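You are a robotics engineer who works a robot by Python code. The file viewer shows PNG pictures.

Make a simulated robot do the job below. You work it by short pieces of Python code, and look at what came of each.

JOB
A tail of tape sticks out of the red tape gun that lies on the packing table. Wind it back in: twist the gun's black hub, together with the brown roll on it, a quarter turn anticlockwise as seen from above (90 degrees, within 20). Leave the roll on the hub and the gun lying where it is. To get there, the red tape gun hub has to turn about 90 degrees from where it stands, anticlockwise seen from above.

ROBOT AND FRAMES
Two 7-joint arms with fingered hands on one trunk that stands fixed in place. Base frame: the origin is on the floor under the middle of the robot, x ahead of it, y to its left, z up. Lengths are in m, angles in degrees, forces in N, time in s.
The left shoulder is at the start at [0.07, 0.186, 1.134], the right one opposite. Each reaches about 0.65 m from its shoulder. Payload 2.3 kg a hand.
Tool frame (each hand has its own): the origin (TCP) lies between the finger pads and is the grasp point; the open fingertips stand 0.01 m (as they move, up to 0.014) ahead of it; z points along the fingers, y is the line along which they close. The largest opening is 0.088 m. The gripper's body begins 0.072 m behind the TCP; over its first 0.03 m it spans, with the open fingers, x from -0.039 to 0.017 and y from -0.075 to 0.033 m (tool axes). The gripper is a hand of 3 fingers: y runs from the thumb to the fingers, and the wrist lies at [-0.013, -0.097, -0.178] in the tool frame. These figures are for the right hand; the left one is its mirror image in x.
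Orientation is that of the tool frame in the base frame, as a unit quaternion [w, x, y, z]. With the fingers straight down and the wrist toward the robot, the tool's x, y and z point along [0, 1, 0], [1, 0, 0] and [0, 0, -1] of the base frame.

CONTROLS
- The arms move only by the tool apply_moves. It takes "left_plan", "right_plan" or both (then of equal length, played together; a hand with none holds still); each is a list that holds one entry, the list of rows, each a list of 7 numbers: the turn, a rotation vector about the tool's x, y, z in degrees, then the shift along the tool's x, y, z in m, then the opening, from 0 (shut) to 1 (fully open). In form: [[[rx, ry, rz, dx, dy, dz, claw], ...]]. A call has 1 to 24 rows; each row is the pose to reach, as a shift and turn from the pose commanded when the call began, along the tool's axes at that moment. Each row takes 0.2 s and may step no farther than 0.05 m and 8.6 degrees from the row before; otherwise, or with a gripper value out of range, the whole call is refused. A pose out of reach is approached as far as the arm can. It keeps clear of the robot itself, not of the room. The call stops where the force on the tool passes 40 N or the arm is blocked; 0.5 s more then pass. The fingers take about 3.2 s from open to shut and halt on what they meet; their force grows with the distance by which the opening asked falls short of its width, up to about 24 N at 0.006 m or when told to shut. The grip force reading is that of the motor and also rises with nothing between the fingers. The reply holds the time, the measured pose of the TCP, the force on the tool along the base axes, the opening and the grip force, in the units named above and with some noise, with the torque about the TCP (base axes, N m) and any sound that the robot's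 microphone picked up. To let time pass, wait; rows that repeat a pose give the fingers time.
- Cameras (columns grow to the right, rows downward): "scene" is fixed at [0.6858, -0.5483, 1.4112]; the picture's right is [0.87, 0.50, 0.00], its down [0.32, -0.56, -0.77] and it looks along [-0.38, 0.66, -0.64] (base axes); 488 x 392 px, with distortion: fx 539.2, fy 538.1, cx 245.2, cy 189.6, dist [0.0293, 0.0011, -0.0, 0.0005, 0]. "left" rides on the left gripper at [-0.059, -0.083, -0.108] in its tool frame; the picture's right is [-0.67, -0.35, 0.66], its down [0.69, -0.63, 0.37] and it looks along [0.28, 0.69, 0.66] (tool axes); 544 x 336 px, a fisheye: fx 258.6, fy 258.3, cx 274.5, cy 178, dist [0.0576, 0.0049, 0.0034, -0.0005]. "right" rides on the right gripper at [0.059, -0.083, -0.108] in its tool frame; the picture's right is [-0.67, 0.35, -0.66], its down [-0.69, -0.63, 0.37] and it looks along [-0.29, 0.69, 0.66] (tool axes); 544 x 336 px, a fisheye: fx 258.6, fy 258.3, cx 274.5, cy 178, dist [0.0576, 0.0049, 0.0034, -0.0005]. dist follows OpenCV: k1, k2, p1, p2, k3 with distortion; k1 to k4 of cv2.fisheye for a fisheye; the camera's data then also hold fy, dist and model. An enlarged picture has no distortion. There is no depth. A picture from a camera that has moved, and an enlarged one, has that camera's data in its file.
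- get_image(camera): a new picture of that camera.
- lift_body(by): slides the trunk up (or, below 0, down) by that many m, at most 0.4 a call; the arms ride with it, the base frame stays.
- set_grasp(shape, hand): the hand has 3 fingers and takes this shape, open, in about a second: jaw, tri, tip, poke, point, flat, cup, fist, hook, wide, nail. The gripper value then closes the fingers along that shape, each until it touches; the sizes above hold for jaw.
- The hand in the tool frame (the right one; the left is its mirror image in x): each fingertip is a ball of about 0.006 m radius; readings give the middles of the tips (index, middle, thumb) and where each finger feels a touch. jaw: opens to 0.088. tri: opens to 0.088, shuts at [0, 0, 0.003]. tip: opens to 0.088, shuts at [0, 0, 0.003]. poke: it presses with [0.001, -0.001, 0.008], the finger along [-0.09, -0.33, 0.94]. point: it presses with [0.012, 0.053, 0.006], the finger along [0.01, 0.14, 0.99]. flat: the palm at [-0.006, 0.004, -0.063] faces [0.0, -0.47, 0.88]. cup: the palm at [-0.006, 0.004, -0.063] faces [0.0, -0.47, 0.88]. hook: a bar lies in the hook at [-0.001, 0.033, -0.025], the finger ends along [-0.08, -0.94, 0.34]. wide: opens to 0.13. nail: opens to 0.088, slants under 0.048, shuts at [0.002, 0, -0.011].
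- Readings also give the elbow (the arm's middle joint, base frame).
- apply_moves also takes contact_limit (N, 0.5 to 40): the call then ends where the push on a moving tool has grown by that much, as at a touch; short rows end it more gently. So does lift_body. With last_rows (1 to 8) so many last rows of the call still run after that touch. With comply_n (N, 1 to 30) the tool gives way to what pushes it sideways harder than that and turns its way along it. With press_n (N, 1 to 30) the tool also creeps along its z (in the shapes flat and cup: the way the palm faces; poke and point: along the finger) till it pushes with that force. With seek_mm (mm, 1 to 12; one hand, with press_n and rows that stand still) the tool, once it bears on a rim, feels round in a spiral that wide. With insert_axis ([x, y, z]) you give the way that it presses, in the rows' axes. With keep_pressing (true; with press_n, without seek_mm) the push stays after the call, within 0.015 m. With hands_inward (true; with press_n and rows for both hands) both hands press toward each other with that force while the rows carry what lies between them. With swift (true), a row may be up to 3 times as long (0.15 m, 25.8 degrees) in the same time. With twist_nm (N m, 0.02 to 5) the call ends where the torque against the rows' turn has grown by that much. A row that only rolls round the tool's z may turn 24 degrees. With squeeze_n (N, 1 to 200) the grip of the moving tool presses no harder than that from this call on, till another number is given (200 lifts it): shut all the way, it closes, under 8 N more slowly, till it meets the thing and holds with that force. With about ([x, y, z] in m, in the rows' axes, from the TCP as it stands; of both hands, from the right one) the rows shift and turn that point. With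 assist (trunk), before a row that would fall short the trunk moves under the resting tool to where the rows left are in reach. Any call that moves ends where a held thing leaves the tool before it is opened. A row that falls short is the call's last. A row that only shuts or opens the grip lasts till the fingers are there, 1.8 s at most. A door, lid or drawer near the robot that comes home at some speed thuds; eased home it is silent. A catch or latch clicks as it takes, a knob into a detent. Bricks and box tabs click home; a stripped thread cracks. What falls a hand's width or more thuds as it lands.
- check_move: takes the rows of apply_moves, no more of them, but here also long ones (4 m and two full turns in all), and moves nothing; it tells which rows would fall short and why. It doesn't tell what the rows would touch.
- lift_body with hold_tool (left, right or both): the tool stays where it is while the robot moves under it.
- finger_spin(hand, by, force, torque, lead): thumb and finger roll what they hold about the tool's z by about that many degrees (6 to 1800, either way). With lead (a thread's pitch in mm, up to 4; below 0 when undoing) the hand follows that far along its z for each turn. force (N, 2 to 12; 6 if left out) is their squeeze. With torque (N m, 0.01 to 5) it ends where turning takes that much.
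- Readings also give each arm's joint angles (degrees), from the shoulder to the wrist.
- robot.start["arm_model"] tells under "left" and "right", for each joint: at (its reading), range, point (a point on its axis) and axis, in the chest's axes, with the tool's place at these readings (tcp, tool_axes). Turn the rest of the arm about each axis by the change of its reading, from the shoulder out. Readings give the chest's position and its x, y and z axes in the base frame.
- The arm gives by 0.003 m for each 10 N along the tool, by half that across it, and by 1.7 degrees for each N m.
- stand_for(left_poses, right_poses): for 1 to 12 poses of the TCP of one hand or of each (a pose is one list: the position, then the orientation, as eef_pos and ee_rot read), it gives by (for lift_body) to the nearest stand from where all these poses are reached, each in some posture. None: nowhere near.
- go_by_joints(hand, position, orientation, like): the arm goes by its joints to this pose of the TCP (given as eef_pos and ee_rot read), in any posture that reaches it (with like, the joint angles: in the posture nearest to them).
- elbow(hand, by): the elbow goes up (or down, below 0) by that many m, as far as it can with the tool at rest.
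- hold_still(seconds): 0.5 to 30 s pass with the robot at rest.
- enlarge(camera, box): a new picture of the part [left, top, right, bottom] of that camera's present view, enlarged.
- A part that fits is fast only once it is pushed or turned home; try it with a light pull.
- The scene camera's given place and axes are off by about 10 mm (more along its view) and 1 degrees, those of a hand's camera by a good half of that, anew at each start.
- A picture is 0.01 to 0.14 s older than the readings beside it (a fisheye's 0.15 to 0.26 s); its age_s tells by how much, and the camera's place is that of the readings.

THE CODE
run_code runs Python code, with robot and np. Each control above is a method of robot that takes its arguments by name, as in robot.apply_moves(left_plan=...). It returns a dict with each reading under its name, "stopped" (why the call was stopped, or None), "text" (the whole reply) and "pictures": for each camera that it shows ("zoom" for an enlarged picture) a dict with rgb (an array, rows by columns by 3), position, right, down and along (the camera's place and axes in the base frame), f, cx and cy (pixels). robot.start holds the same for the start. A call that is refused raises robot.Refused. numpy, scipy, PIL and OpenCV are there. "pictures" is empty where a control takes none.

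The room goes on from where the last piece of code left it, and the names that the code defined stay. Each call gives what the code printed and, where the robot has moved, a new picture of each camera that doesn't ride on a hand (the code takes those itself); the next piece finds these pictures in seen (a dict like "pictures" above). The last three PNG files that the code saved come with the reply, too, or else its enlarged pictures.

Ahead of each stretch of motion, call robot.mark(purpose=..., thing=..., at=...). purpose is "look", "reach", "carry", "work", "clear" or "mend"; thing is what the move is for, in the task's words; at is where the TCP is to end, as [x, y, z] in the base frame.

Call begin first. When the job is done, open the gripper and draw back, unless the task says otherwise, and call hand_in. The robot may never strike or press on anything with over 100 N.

Request:
begin()

```text
The code runs in /workdir/runs/start0.
t: 0.0
left_eef_pos: [0.4439, 0.0967, 1.0868]
left_ee_rot: [-0.002, 0.707, 0.707, 0.0]
left_wrist_force: [0.5, 0.0, 0.4]
left_ft_torque: [0.01, 0.03, 0.03]
left_grip_width: 0.0876
left_finger_force: 0.0
left_shape: jaw
left_fingertips: [[-0.0043, 0.0486, 0.002], [0.009, 0.05, 0.0032], [-0.0001, -0.0501, 0.0012]]
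left_joint angles: [149.5, 21.8, 44.5, 102.3, 106.8, 51.4, -114.0]
left_elbow: [0.1934, 0.2557, 1.3129]
right_eef_pos: [0.3576, -0.285, 0.962]
right_ee_rot: [-0.001, 0.707, 0.707, 0.0]
right_wrist_force: [-0.4, 0.7, -0.2]
right_ft_torque: [0.0, -0.03, 0.0]
right_grip_width: 0.0876
right_finger_force: 0.0
right_shape: jaw
right_fingertips: [[0.0049, 0.0489, 0.0019], [-0.0088, 0.0504, 0.0033], [-0.0002, -0.0501, 0.0013]]
right_joint angles: [162.7, 22.5, -24.0, 133.5, -34.8, 12.9, 2.5]
right_elbow: [0.1504, -0.2835, 1.3256]
trunk travel left (down, up): [-0.692, 0.148]
chest position: [0.0034, 0.0001, 1.1343]
chest axes: [[1.0, -0.0002, -0.004], [0.0002, 1.0, 0.001], [0.004, -0.001, 1.0]]
at 0 s; pictures: scene
```

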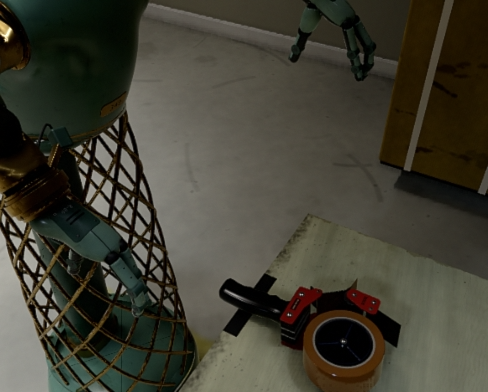

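```python
from PIL import Image
import cv2
print(robot.start.keys())
print(robot.start['pictures']['scene'].keys())
def save(p,name,s=1):
    im=Image.fromarray(np.asarray(p['rgb']).astype(np.uint8))
    if s!=1: im=im.resize((int(im.width*s),int(im.height*s)),Image.LANCZOS)
    im.save(name)
z=robot.enlarge(camera='scene',box=[210,250,420,392])
print(z['text']); Z0=z['pictures']['zoom']
print({k:v for k,v in Z0.items() if k!='rgb'}, Z0['rgb'].shape)
save(Z0,'z0.png')
l=robot.get_image(camera='left'); r=robot.get_image(camera='right')
L0=l['pictures']['left'];R0=r['pictures']['right']
save(L0,'l0.png',2);save(R0,'r0.png',2)
print({k:v for k,v in R0.items() if k!='rgb'})
print({k:v for k,v in L0.items() if k!='rgb'})
print(robot.start['arm_model'])
```

```text
dict_keys(['stopped', 'text', 't', 'left_eef_pos', 'left_ee_rot', 'left_wrist_force', 'left_ft_torque', 'left_grip_width', 'left_finger_force', 'left_shape', 'left_fingertips', 'left_joint angles', 'left_elbow', 'right_eef_pos', 'right_ee_rot', 'right_wrist_force', 'right_ft_torque', 'right_grip_width', 'right_finger_force', 'right_shape', 'right_fingertips', 'right_joint angles', 'right_elbow', 'trunk travel left (down, up)', 'chest position', 'chest axes', 'pictures', 'arm_model'])
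dict_keys(['position', 'right', 'down', 'along', 'f', 'cx', 'cy', 'fy', 'dist', 'model', 'age_s', 'rgb'])
2.33 times; it has an f, cx and cy of its own
{'position': array([ 0.6858, -0.5483,  1.4112]), 'right': array([0.8669, 0.4985, 0.    ]), 'down': array([ 0.3206, -0.5576, -0.7657]), 'along': array([-0.3817,  0.6638, -0.6432]), 'f': 1257.2, 'cx': 82.0, 'cy': -84.3, 'age_s': 0.132} (392, 488, 3)
{'position': array([ 0.2749, -0.2246,  1.0698]), 'right': array([ 0.349 , -0.6723,  0.6529]), 'down': array([-0.6305, -0.6839, -0.3672]), 'along': array([ 0.6934, -0.2834, -0.6625]), 'f': 258.6, 'cx': 274.5, 'cy': 178.0, 'fy': 258.3, 'dist': array([ 0.0576,  0.0049,  0.0034, -0.0005]), 'model': 'fisheye', 'age_s': 0.184}
{'position': array([0.3615, 0.0378, 1.196 ]), 'right': array([-0.3498, -0.6691, -0.6557]), 'down': array([-0.6302,  0.6859, -0.3638]), 'along': array([ 0.6932,  0.286 , -0.6616]), 'f': 258.6, 'cx': 274.5, 'cy': 178.0, 'fy': 258.3, 'dist': array([ 0.0576,  0.0049,  0.0034, -0.0005]), 'model': 'fisheye', 'age_s': 0.171}
{'left': {'at': [149.45, 21.84, 44.46, 102.26, 106.75, 51.43, -114.03], 'range': [[-66.0, 170.0], [-23.0, 147.0], [-147.0, 147.0], [2.0, 144.0], [-164.0, 164.0], [-115.0, 115.0], [-172.0, 172.0]], 'point': [[0.0654, 0.1333, -0.0001], [0.0654, 0.187, -0.0002], [0.0976, 0.2126, 0.0548], [0.1898, 0.2573, 0.18], [0.2467, 0.2143, 0.1769], [0.3373, 0.1116, 0.1336], [0.3707, 0.1116, 0.0899]], 'axis': [[0.0, -1.0, 0.001], [-0.8633, 0.0005, 0.5048], [-0.4685, -0.3727, -0.801], [0.4706, 0.662, -0.5834], [-0.6311, 0.7146, 0.3018], [0.7261, 0.4074, 0.5539], [-0.6068, 0.0009, 0.7948]], 'slides': [False, False, False, False, False, False, False], 'tcp': [0.4353, 0.0988, -0.0436], 'tool_axes': [[0.0004, 1.0, -0.0009], [1.0, -0.0004, 0.0063], [0.0063, -0.0009, -1.0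]]}, 'right': {'at': [162.75, 22.51, -24.01, 133.48, -34.84, 12.93, 2.47], 'range': [[-66.0, 170.0], [-23.0, 147.0], [-147.0, 147.0], [2.0, 144.0], [-164.0, 164.0], [-115.0, 115.0], [-172.0, 172.0]], 'point': [[0.0654, -0.1311, 0.0001], [0.0654, -0.1848, 0.0002], [0.084, -0.2111, 0.0608], [0.1464, -0.2809, 0.1928], [0.192, -0.294, 0.1394], [0.2516, -0.2954, 0.0088], [0.285, -0.2954, -0.0349]], 'axis': [[0.0, -1.0, 0.001], [0.9562, -0.0003, -0.2928], [0.2704, -0.3821, 0.8837], [0.4915, 0.844, 0.2145], [0.4145, -0.0101, -0.91], [0.0341, -0.9991, 0.0267], [0.6075, -0.0005, -0.7943]], 'slides': [False, False, False, False, False, False, False], 'tcp': [0.3497, -0.2828, -0.1684], 'tool_axes': [[0.0002, 1.0, -0.0005], [1.0, -0.0002, 0.0072], [0.0072, -0.0005, -1.0]]}}
at 0 s; pictures: z0.png, l0.png, r0.png
```

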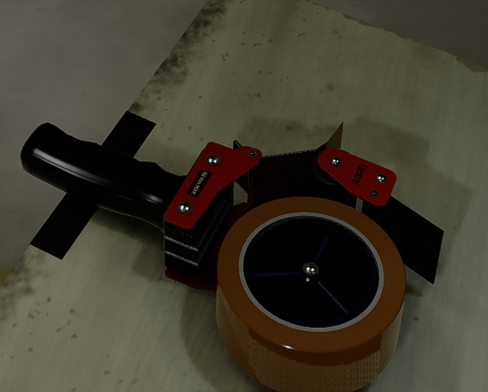

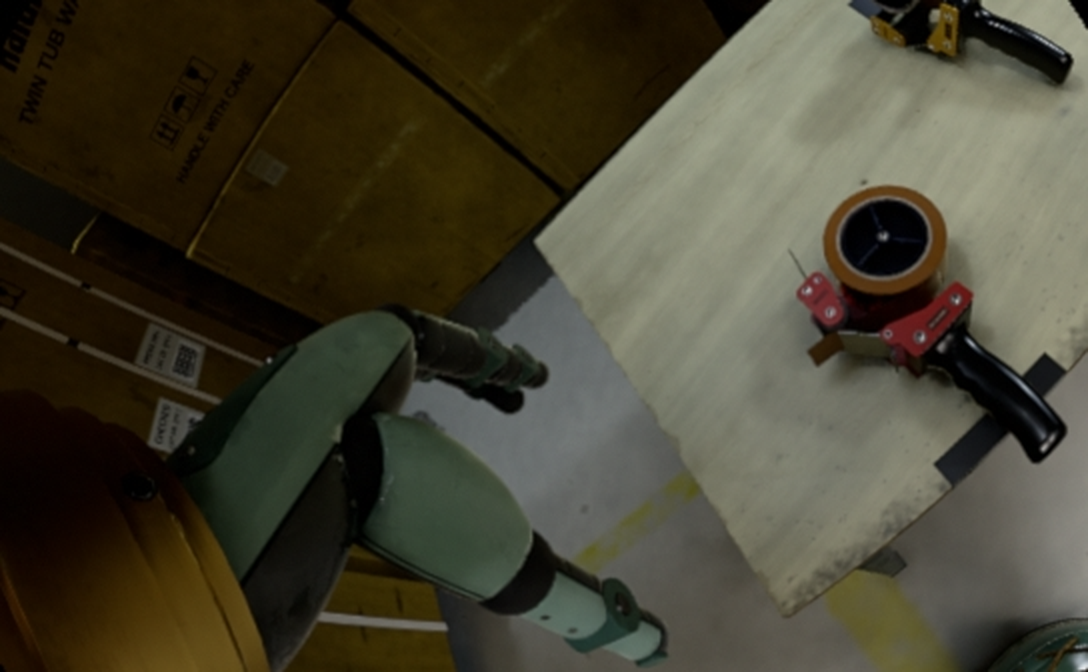

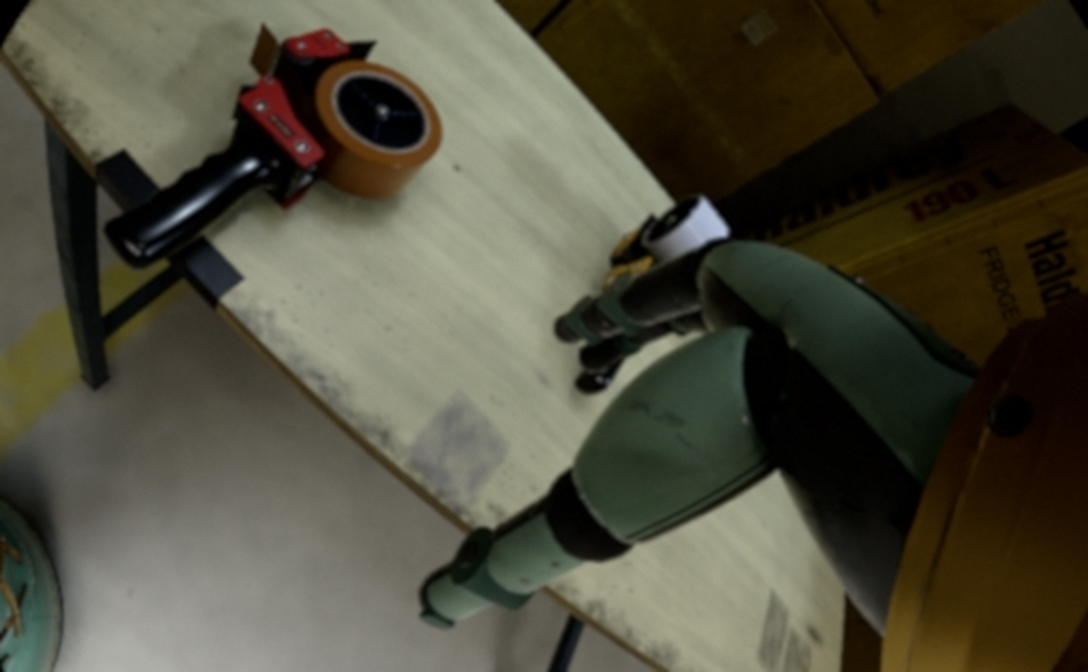

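```python
def bright(p,name,s=2,g=0.55):
    a=(np.asarray(p['rgb'])/255.)**g*255
    im=Image.fromarray(a.astype(np.uint8)); im=im.resize((int(im.width*s),int(im.height*s)),Image.LANCZOS); im.save(name)
ZS=robot.enlarge(camera='scene',box=[275,275,415,392])['pictures']['zoom']
ZL=robot.enlarge(camera='left',box=[380,80,500,200])['pictures']['zoom']
ZR=robot.enlarge(camera='right',box=[105,0,235,110])['pictures']['zoom']
for n,p in (('zs',ZS),('zl',ZL),('zr',ZR)):
    print({k:v for k,v in p.items() if k!='rgb'},p['rgb'].shape); bright(p,n+'.png',2)
```

```text
{'position': array([ 0.6858, -0.5483,  1.4112]), 'right': array([0.8669, 0.4985, 0.    ]), 'down': array([ 0.3206, -0.5576, -0.7657]), 'along': array([-0.3817,  0.6638, -0.6432]), 'f': 1809.9, 'cx': -89.7, 'cy': -286.2, 'age_s': 0.132} (392, 488, 3)
{'position': array([0.3615, 0.0378, 1.196 ]), 'right': array([-0.3498, -0.6691, -0.6557]), 'down': array([-0.6302,  0.6859, -0.3638]), 'along': array([ 0.6932,  0.286 , -0.6616]), 'f': 738.3, 'cx': -316.5, 'cy': 419.1, 'age_s': 0.171} (544, 544, 3)
{'position': array([ 0.2749, -0.2246,  1.0698]), 'right': array([ 0.349 , -0.6723,  0.6529]), 'down': array([-0.6305, -0.6839, -0.3672]), 'along': array([ 0.6934, -0.2834, -0.6625]), 'f': 756.3, 'cx': 662.2, 'cy': 722.3, 'age_s': 0.184} (544, 544, 3)
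at 0 s; pictures: zs.png, zl.png, zr.png
```

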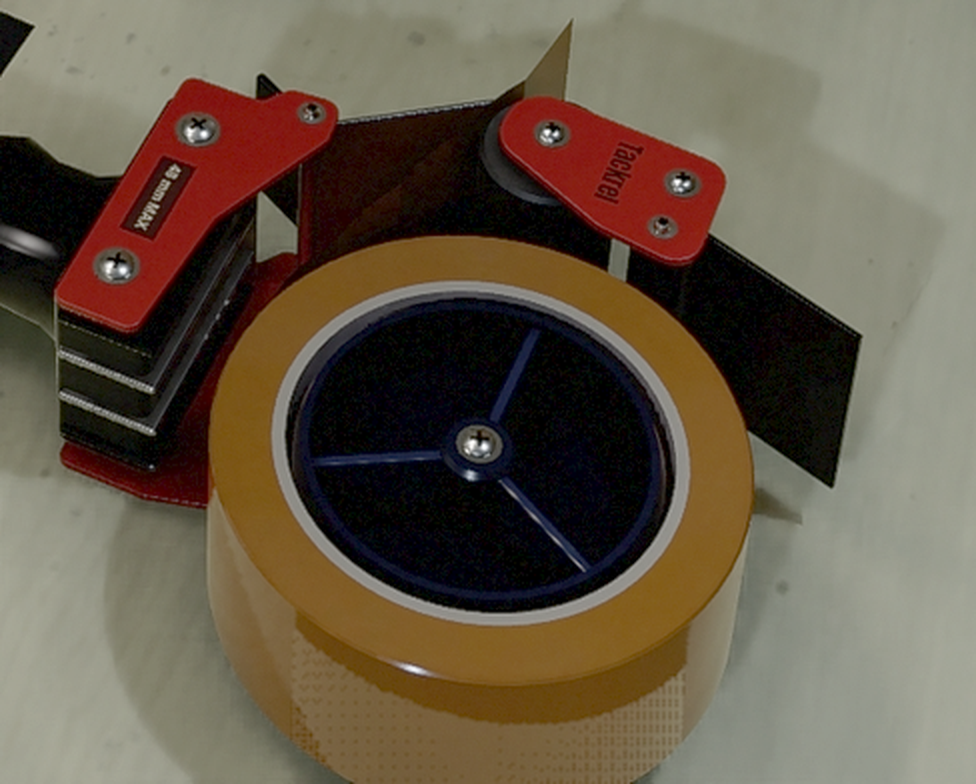

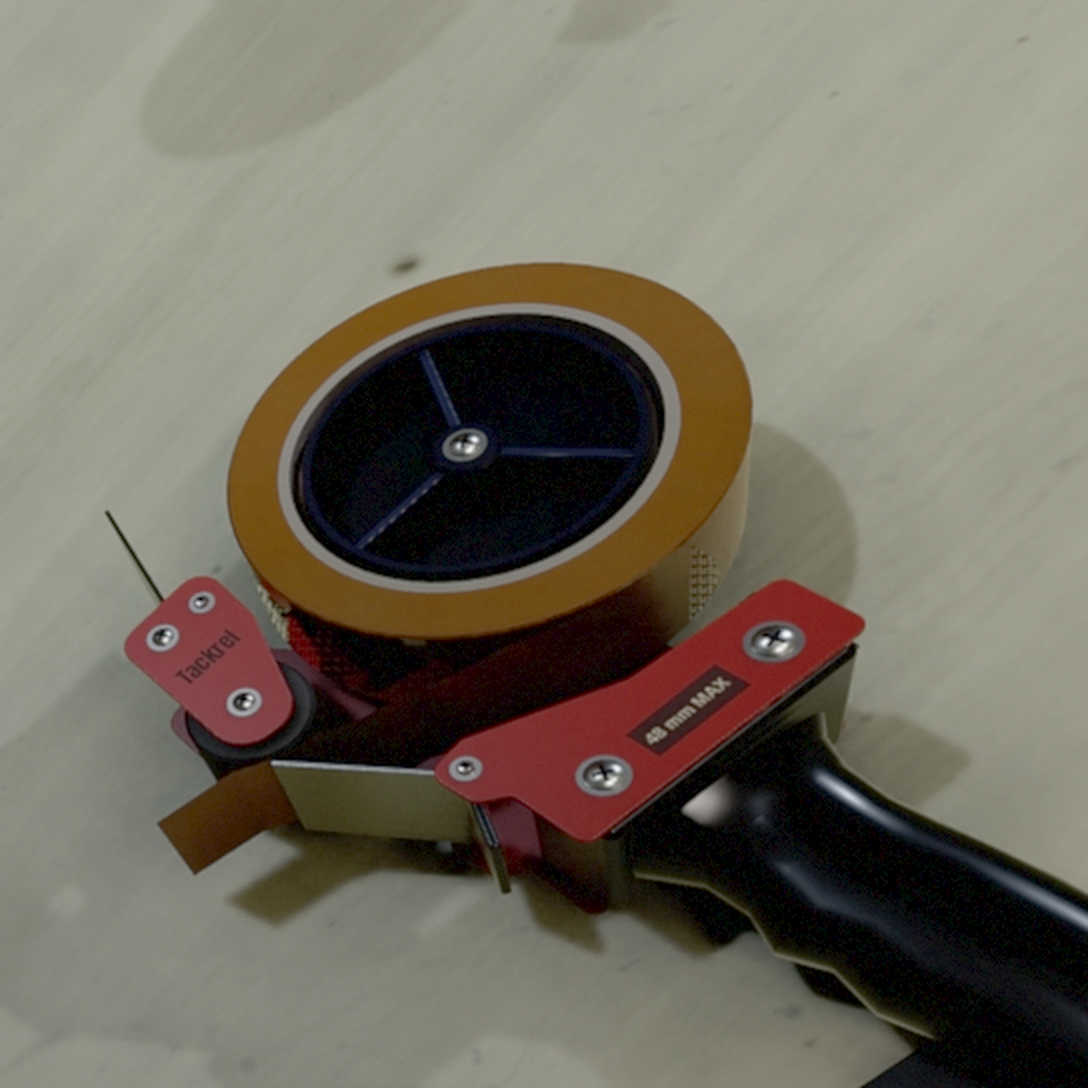

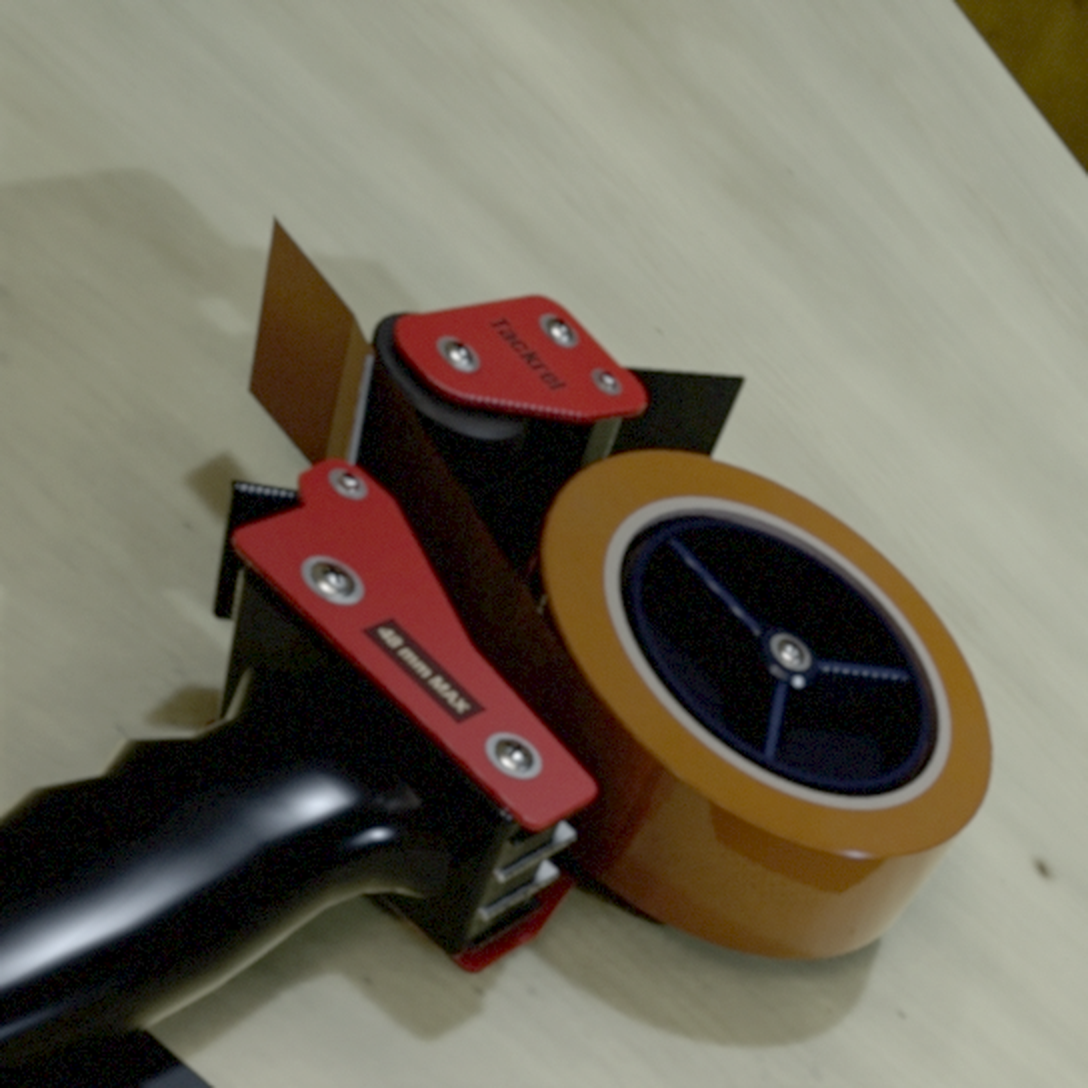

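```python
def ray(p,u,v,s=2):
    u=(u+0.5)/s-0.5; v=(v+0.5)/s-0.5
    d=p['along']+p['right']*(u-p['cx'])/p['f']+p['down']*(v-p['cy'])/p['f']
    return np.array(p['position']),d/np.linalg.norm(d)
def tri(rs):
    A=np.zeros((3,3));b=np.zeros(3)
    for o,d in rs:
        M=np.eye(3)-np.outer(d,d);A+=M;b+=M@o
    x=np.linalg.solve(A,b)
    return x,[round(1000*np.linalg.norm(np.cross(x-o,d)),1) for o,d in rs]
def onz(p,u,v,z,s=2):
    o,d=ray(p,u,v,s);return o+d*(z-o[2])/d[2]
pts={'hub':[(479,443),(465,444),(790,652)],'A':[(197,128),(604,775),(332,580)],'B':[(116,265),(775,640),(513,755)],
'pin':[(311,112),(465,768),(348,483)],'T1':[(550,132),(243,701),(458,353)],'T2':[(681,182),(162,636),(559,330)],'T3':[(662,226),(201,602),(607,381)],
'tail':[(573,19),(158,823),(275,217)],'flap':[(861,336),(107,512),(744,377)]}
np.set_printoptions(precision=4,suppress=True)
for k,v in pts.items():
    rs=[ray(p,*uv) for p,uv in zip((ZS,ZL,ZR),v)]
    print(k,*tri(rs),'| LR',*tri(rs[1:]))
```

```text
hub [ 0.5921 -0.1151  0.8071] [np.float64(10.0), np.float64(8.8), np.float64(12.9)] | LR [ 0.5853 -0.1101  0.8191] [np.float64(8.7), np.float64(8.7)]
A [ 0.509  -0.0677  0.8026] [np.float64(10.6), np.float64(8.0), np.float64(12.4)] | LR [ 0.5048 -0.0638  0.8149] [np.float64(7.7), np.float64(7.7)]
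B [ 0.5101 -0.1092  0.8022] [np.float64(9.8), np.float64(8.2), np.float64(12.3)] | LR [ 0.5056 -0.1045  0.8144] [np.float64(7.9), np.float64(7.9)]
pin [ 0.5288 -0.0524  0.8045] [np.float64(11.0), np.float64(8.2), np.float64(12.7)] | LR [ 0.524  -0.0487  0.8169] [np.float64(7.9), np.float64(7.9)]
T1 [ 0.5759 -0.0348  0.8088] [np.float64(11.5), np.float64(8.3), np.float64(13.1)] | LR [ 0.57   -0.0315  0.8213] [np.float64(8.1), np.float64(8.1)]
T2 [ 0.6048 -0.0356  0.8112] [np.float64(11.5), np.float64(8.4), np.float64(13.2)] | LR [ 0.598  -0.0322  0.8236] [np.float64(8.3), np.float64(8.3)]
T3 [ 0.6053 -0.0485  0.8109] [np.float64(11.3), np.float64(8.7), np.float64(13.3)] | LR [ 0.5984 -0.0449  0.8234] [np.float64(8.6), np.float64(8.6)]
tail [0.5675 0.0013 0.8049] [np.float64(11.9), np.float64(8.4), np.float64(13.3)] | LR [0.5612 0.0037 0.8183] [np.float64(8.0), np.float64(8.0)]
flap [ 0.649  -0.0542  0.8103] [np.float64(11.1), np.float64(9.1), np.float64(13.7)] | LR [ 0.6403 -0.0506  0.8231] [np.float64(9.1), np.float64(9.1)]
at 0 s; pictures: none, as the robot has not moved
```

```python
def avg(cam,box,n=8):
    acc=0
    for i in range(n):
        p=robot.enlarge(camera=cam,box=box)['pictures']['zoom']; acc=acc+p['rgb'].astype(float)
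    p=dict(p);p['rgb']=acc/n;return p
HS=avg('scene',[308,310,380,372]);HL=avg('left',[412,92,472,146]);HR=avg('right',[160,28,222,84])
for n,p in (('hs',HS),('hl',HL),('hr',HR)): bright(p,n+'.png',2,0.38)
```

```text
at 0 s; pictures: hs.png, hl.png, hr.png
```

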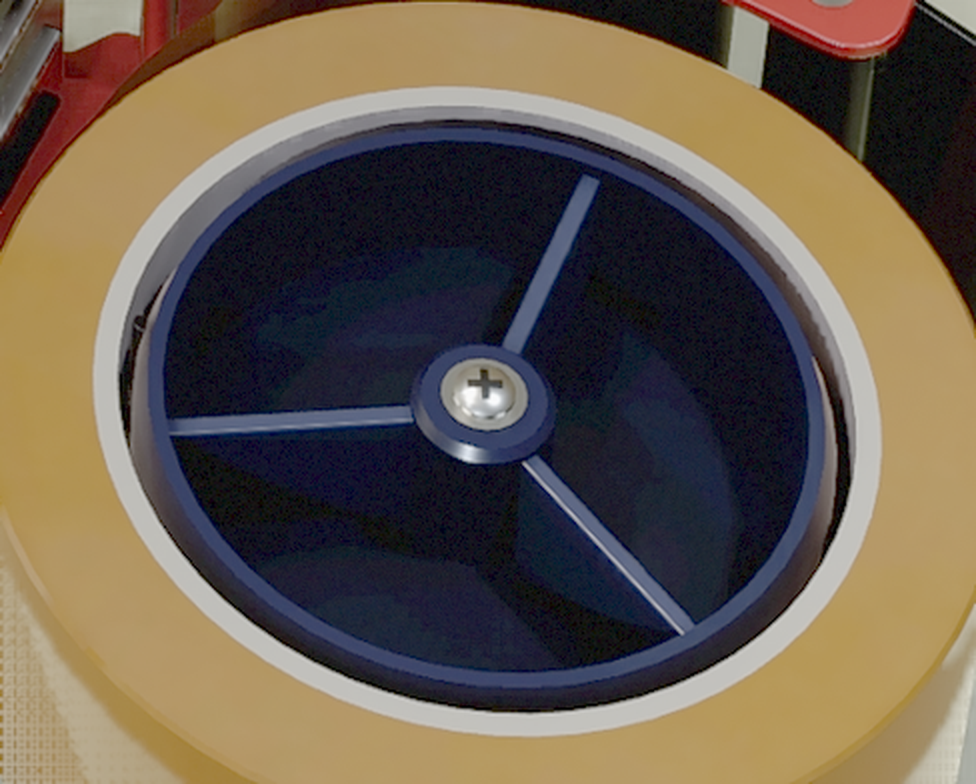

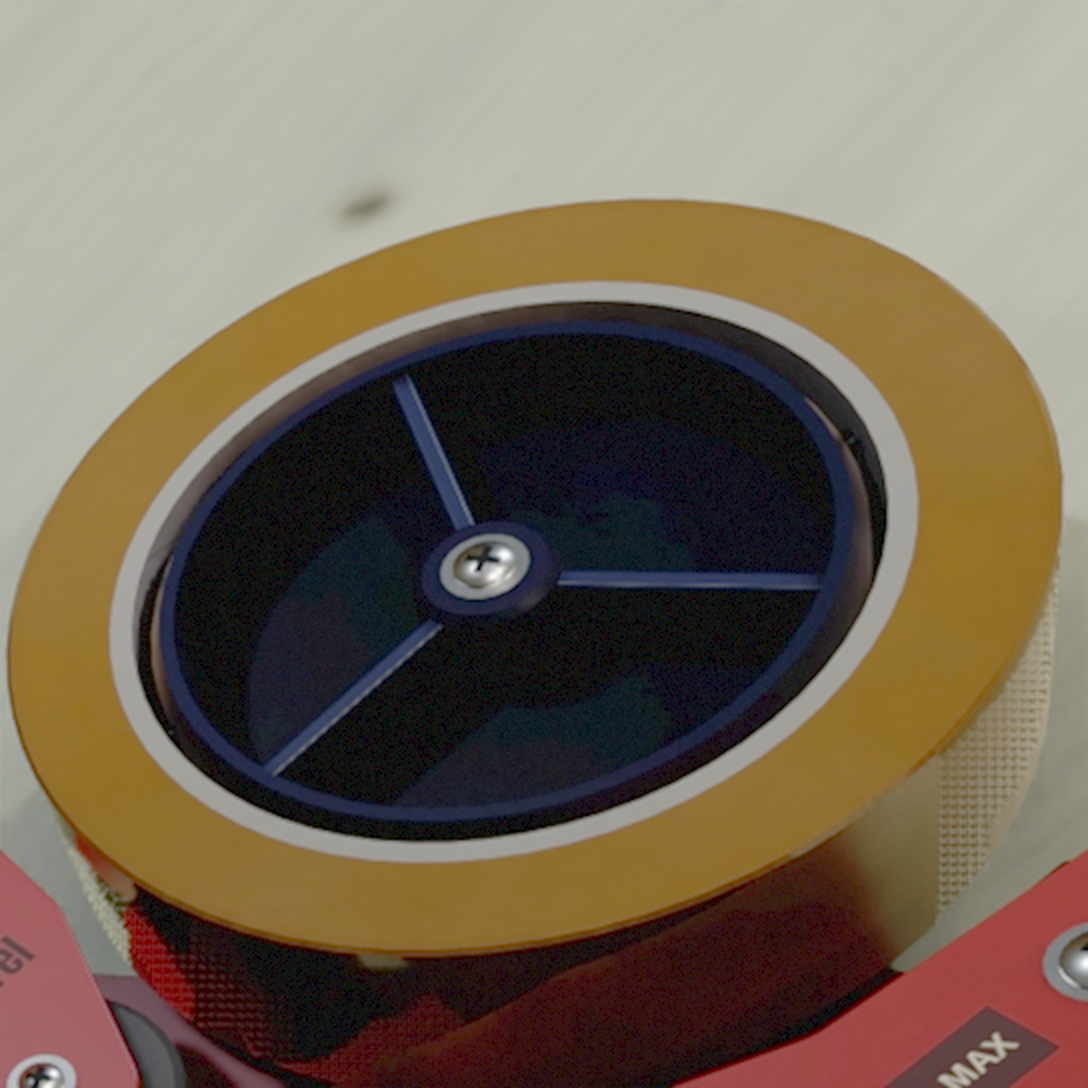

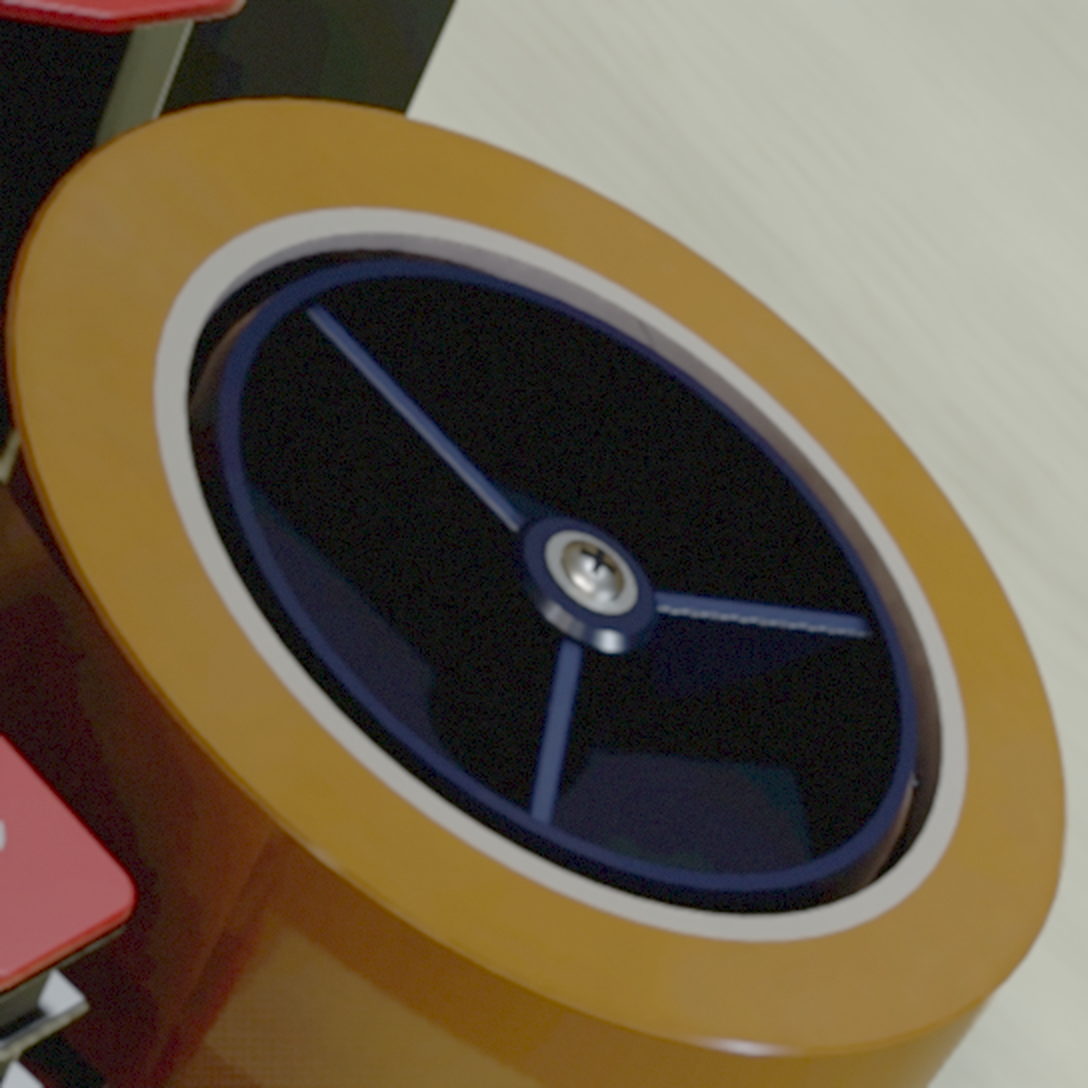

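```python
FR=avg('right',[190,130,340,330],4);FSR=avg('scene',[60,240,170,330],4);FSL=avg('scene',[275,10,385,95],4)
FL=avg('left',[215,155,365,336],4)
from scipy.spatial.transform import Rotation as Rot
def Rq(q): return Rot.from_quat([q[1],q[2],q[3],q[0]]).as_matrix()
def proj(p,X,s=2):
    d=np.array(X)-p['position'];z=d@p['along']
    return np.stack([((d@p['right'])/z*p['f']+p['cx']+0.5)*s-0.5,((d@p['down'])/z*p['f']+p['cy']+0.5)*s-0.5],-1)
def tips(st,h): return np.array(st[h+'_eef_pos'])+np.array(st[h+'_fingertips'])@Rq(st[h+'_ee_rot']).T
def over(p,name,X,r=0.006,g=0.5,lines=[]):
    a=((np.asarray(p['rgb'])/255.)**g*255).astype(np.uint8);a=cv2.resize(a,None,fx=2,fy=2,interpolation=cv2.INTER_CUBIC)
    for x in X:
        u=proj(p,x);rr=r*p['f']*2/((x-p['position'])@p['along'])
        cv2.circle(a,(int(u[0]),int(u[1])),int(rr),(255,0,0),1);cv2.circle(a,(int(u[0]),int(u[1])),2,(255,255,0),-1)
    for l in lines:
        cv2.polylines(a,[np.round(proj(p,l)*8).astype(np.int32)],False,(0,255,0),1,cv2.LINE_AA,3)
    Image.fromarray(a).save(name)
S0=robot.start
over(FR,'fr.png',tips(S0,'right'));over(FSR,'fsr.png',tips(S0,'right'));over(FSL,'fsl.png',tips(S0,'left'))
```

```text
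at 0 s; pictures: fr.png, fsr.png, fsl.png
```

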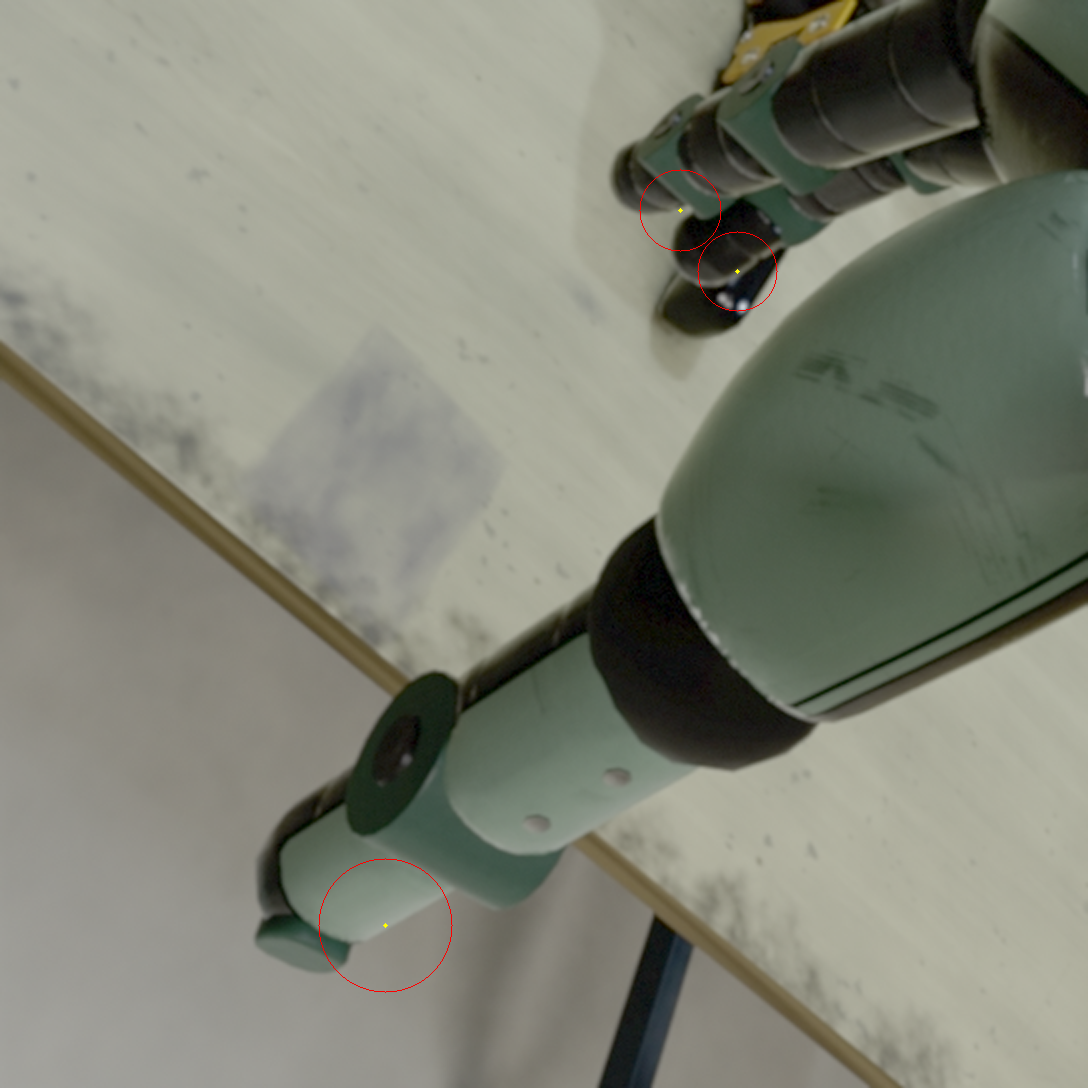

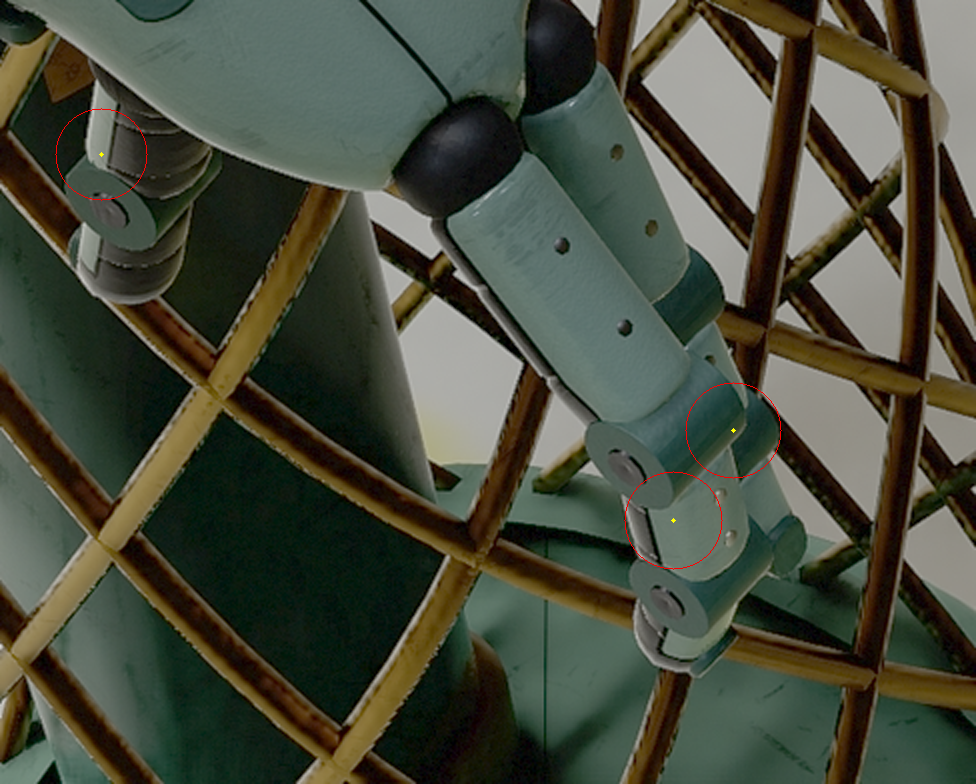

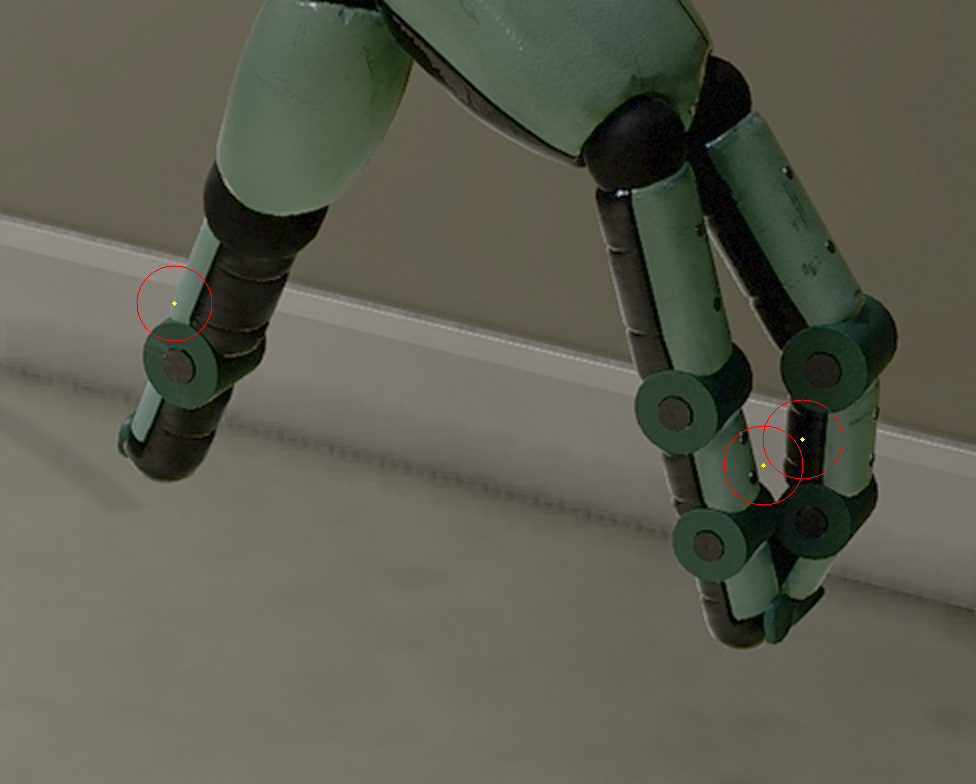

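```python
over(FL,'fl.png',tips(S0,'left'))
TS=avg('scene',[195,200,345,345],3);TL=avg('left',[380,160,544,320],3);TR=avg('right',[0,10,135,160],3)
bright(TS,'ts.png');bright(TL,'tl.png')
```

```text
at 0 s; pictures: fl.png, ts.png, tl.png
```

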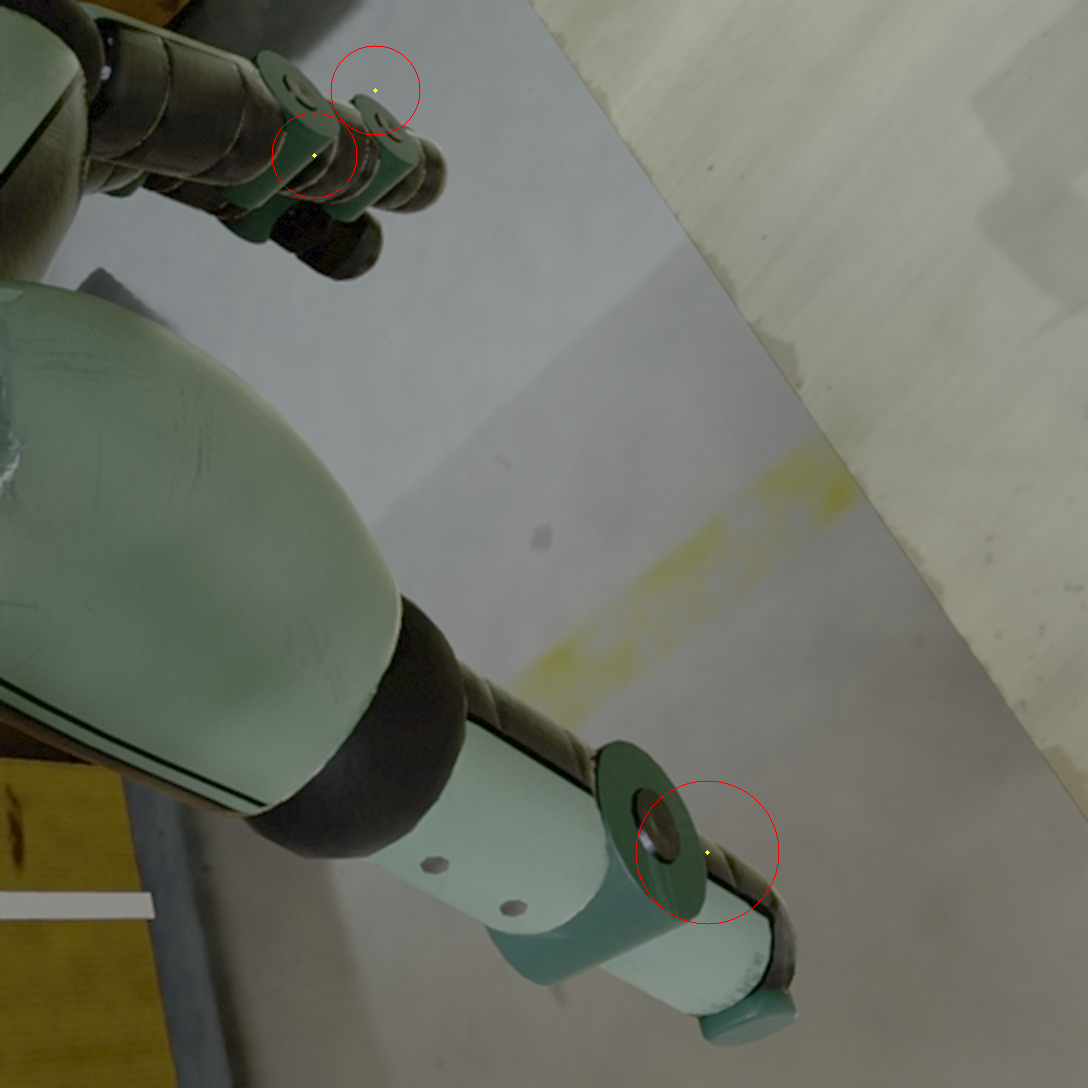

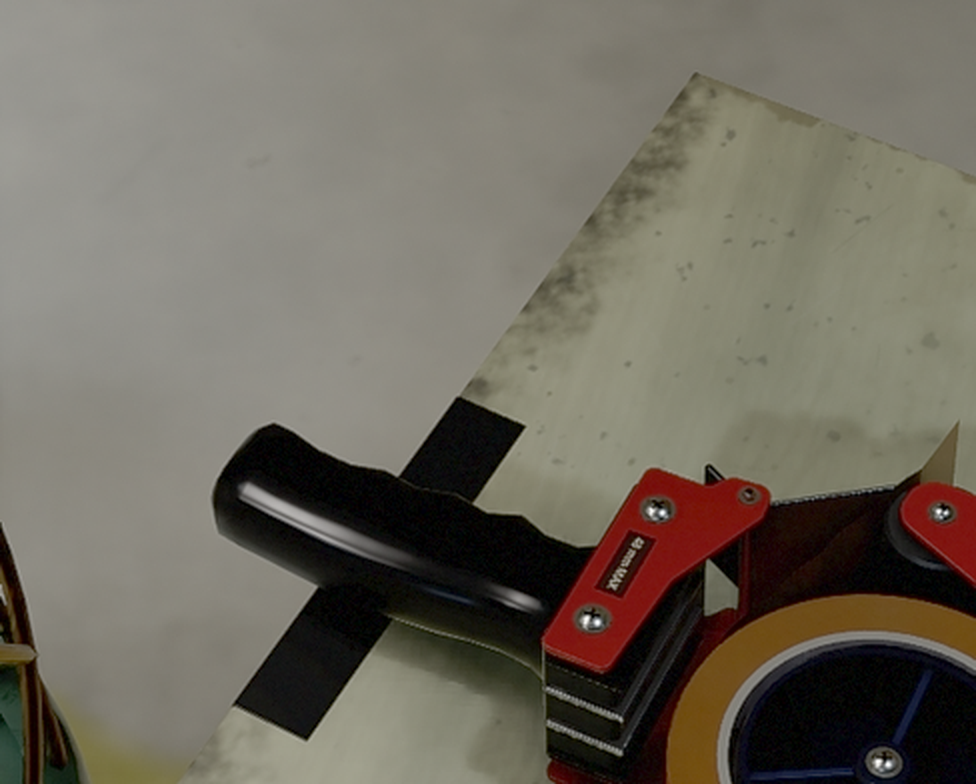

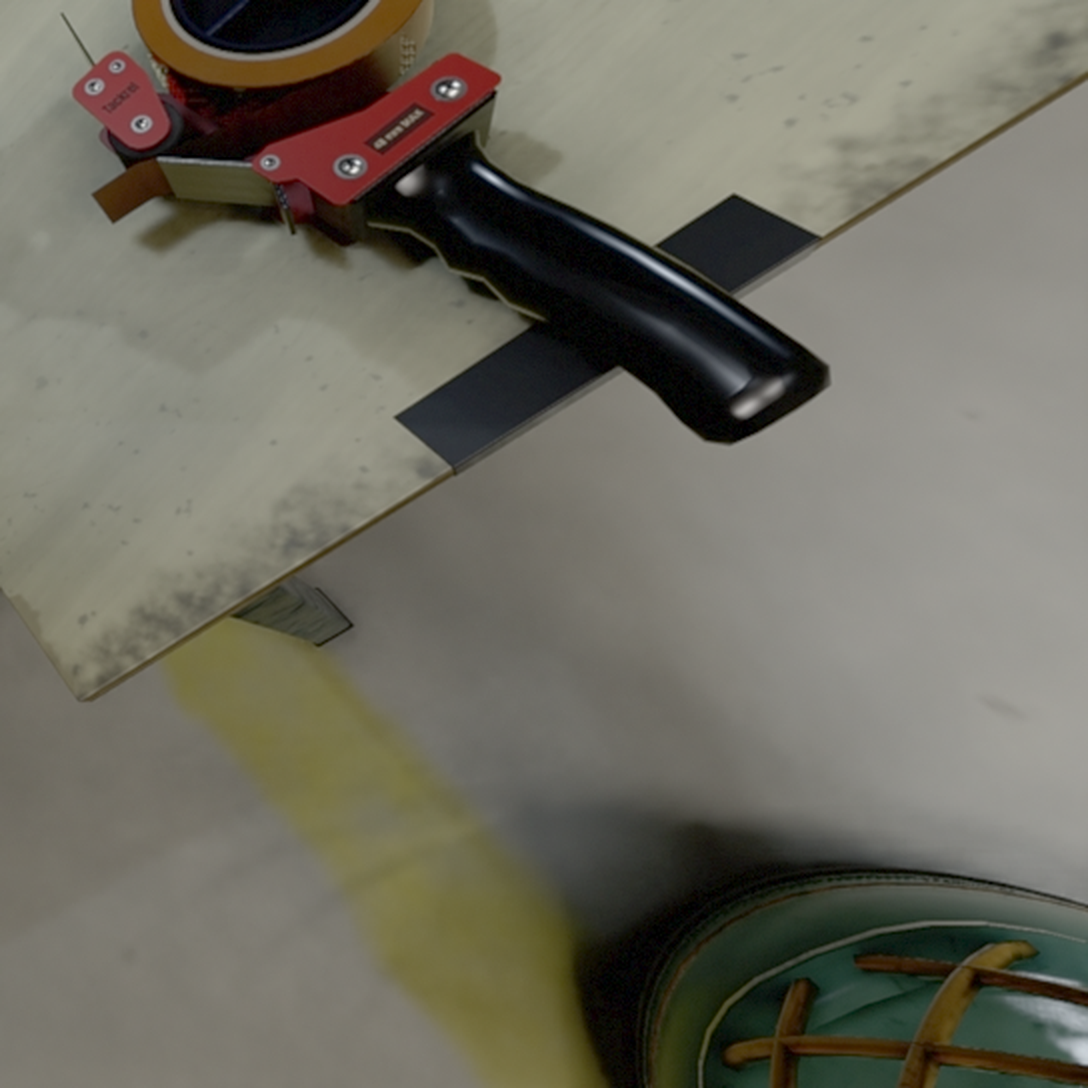

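```python
bright(TR,'tr.png')
```

```text
at 0 s; pictures: tr.png
```

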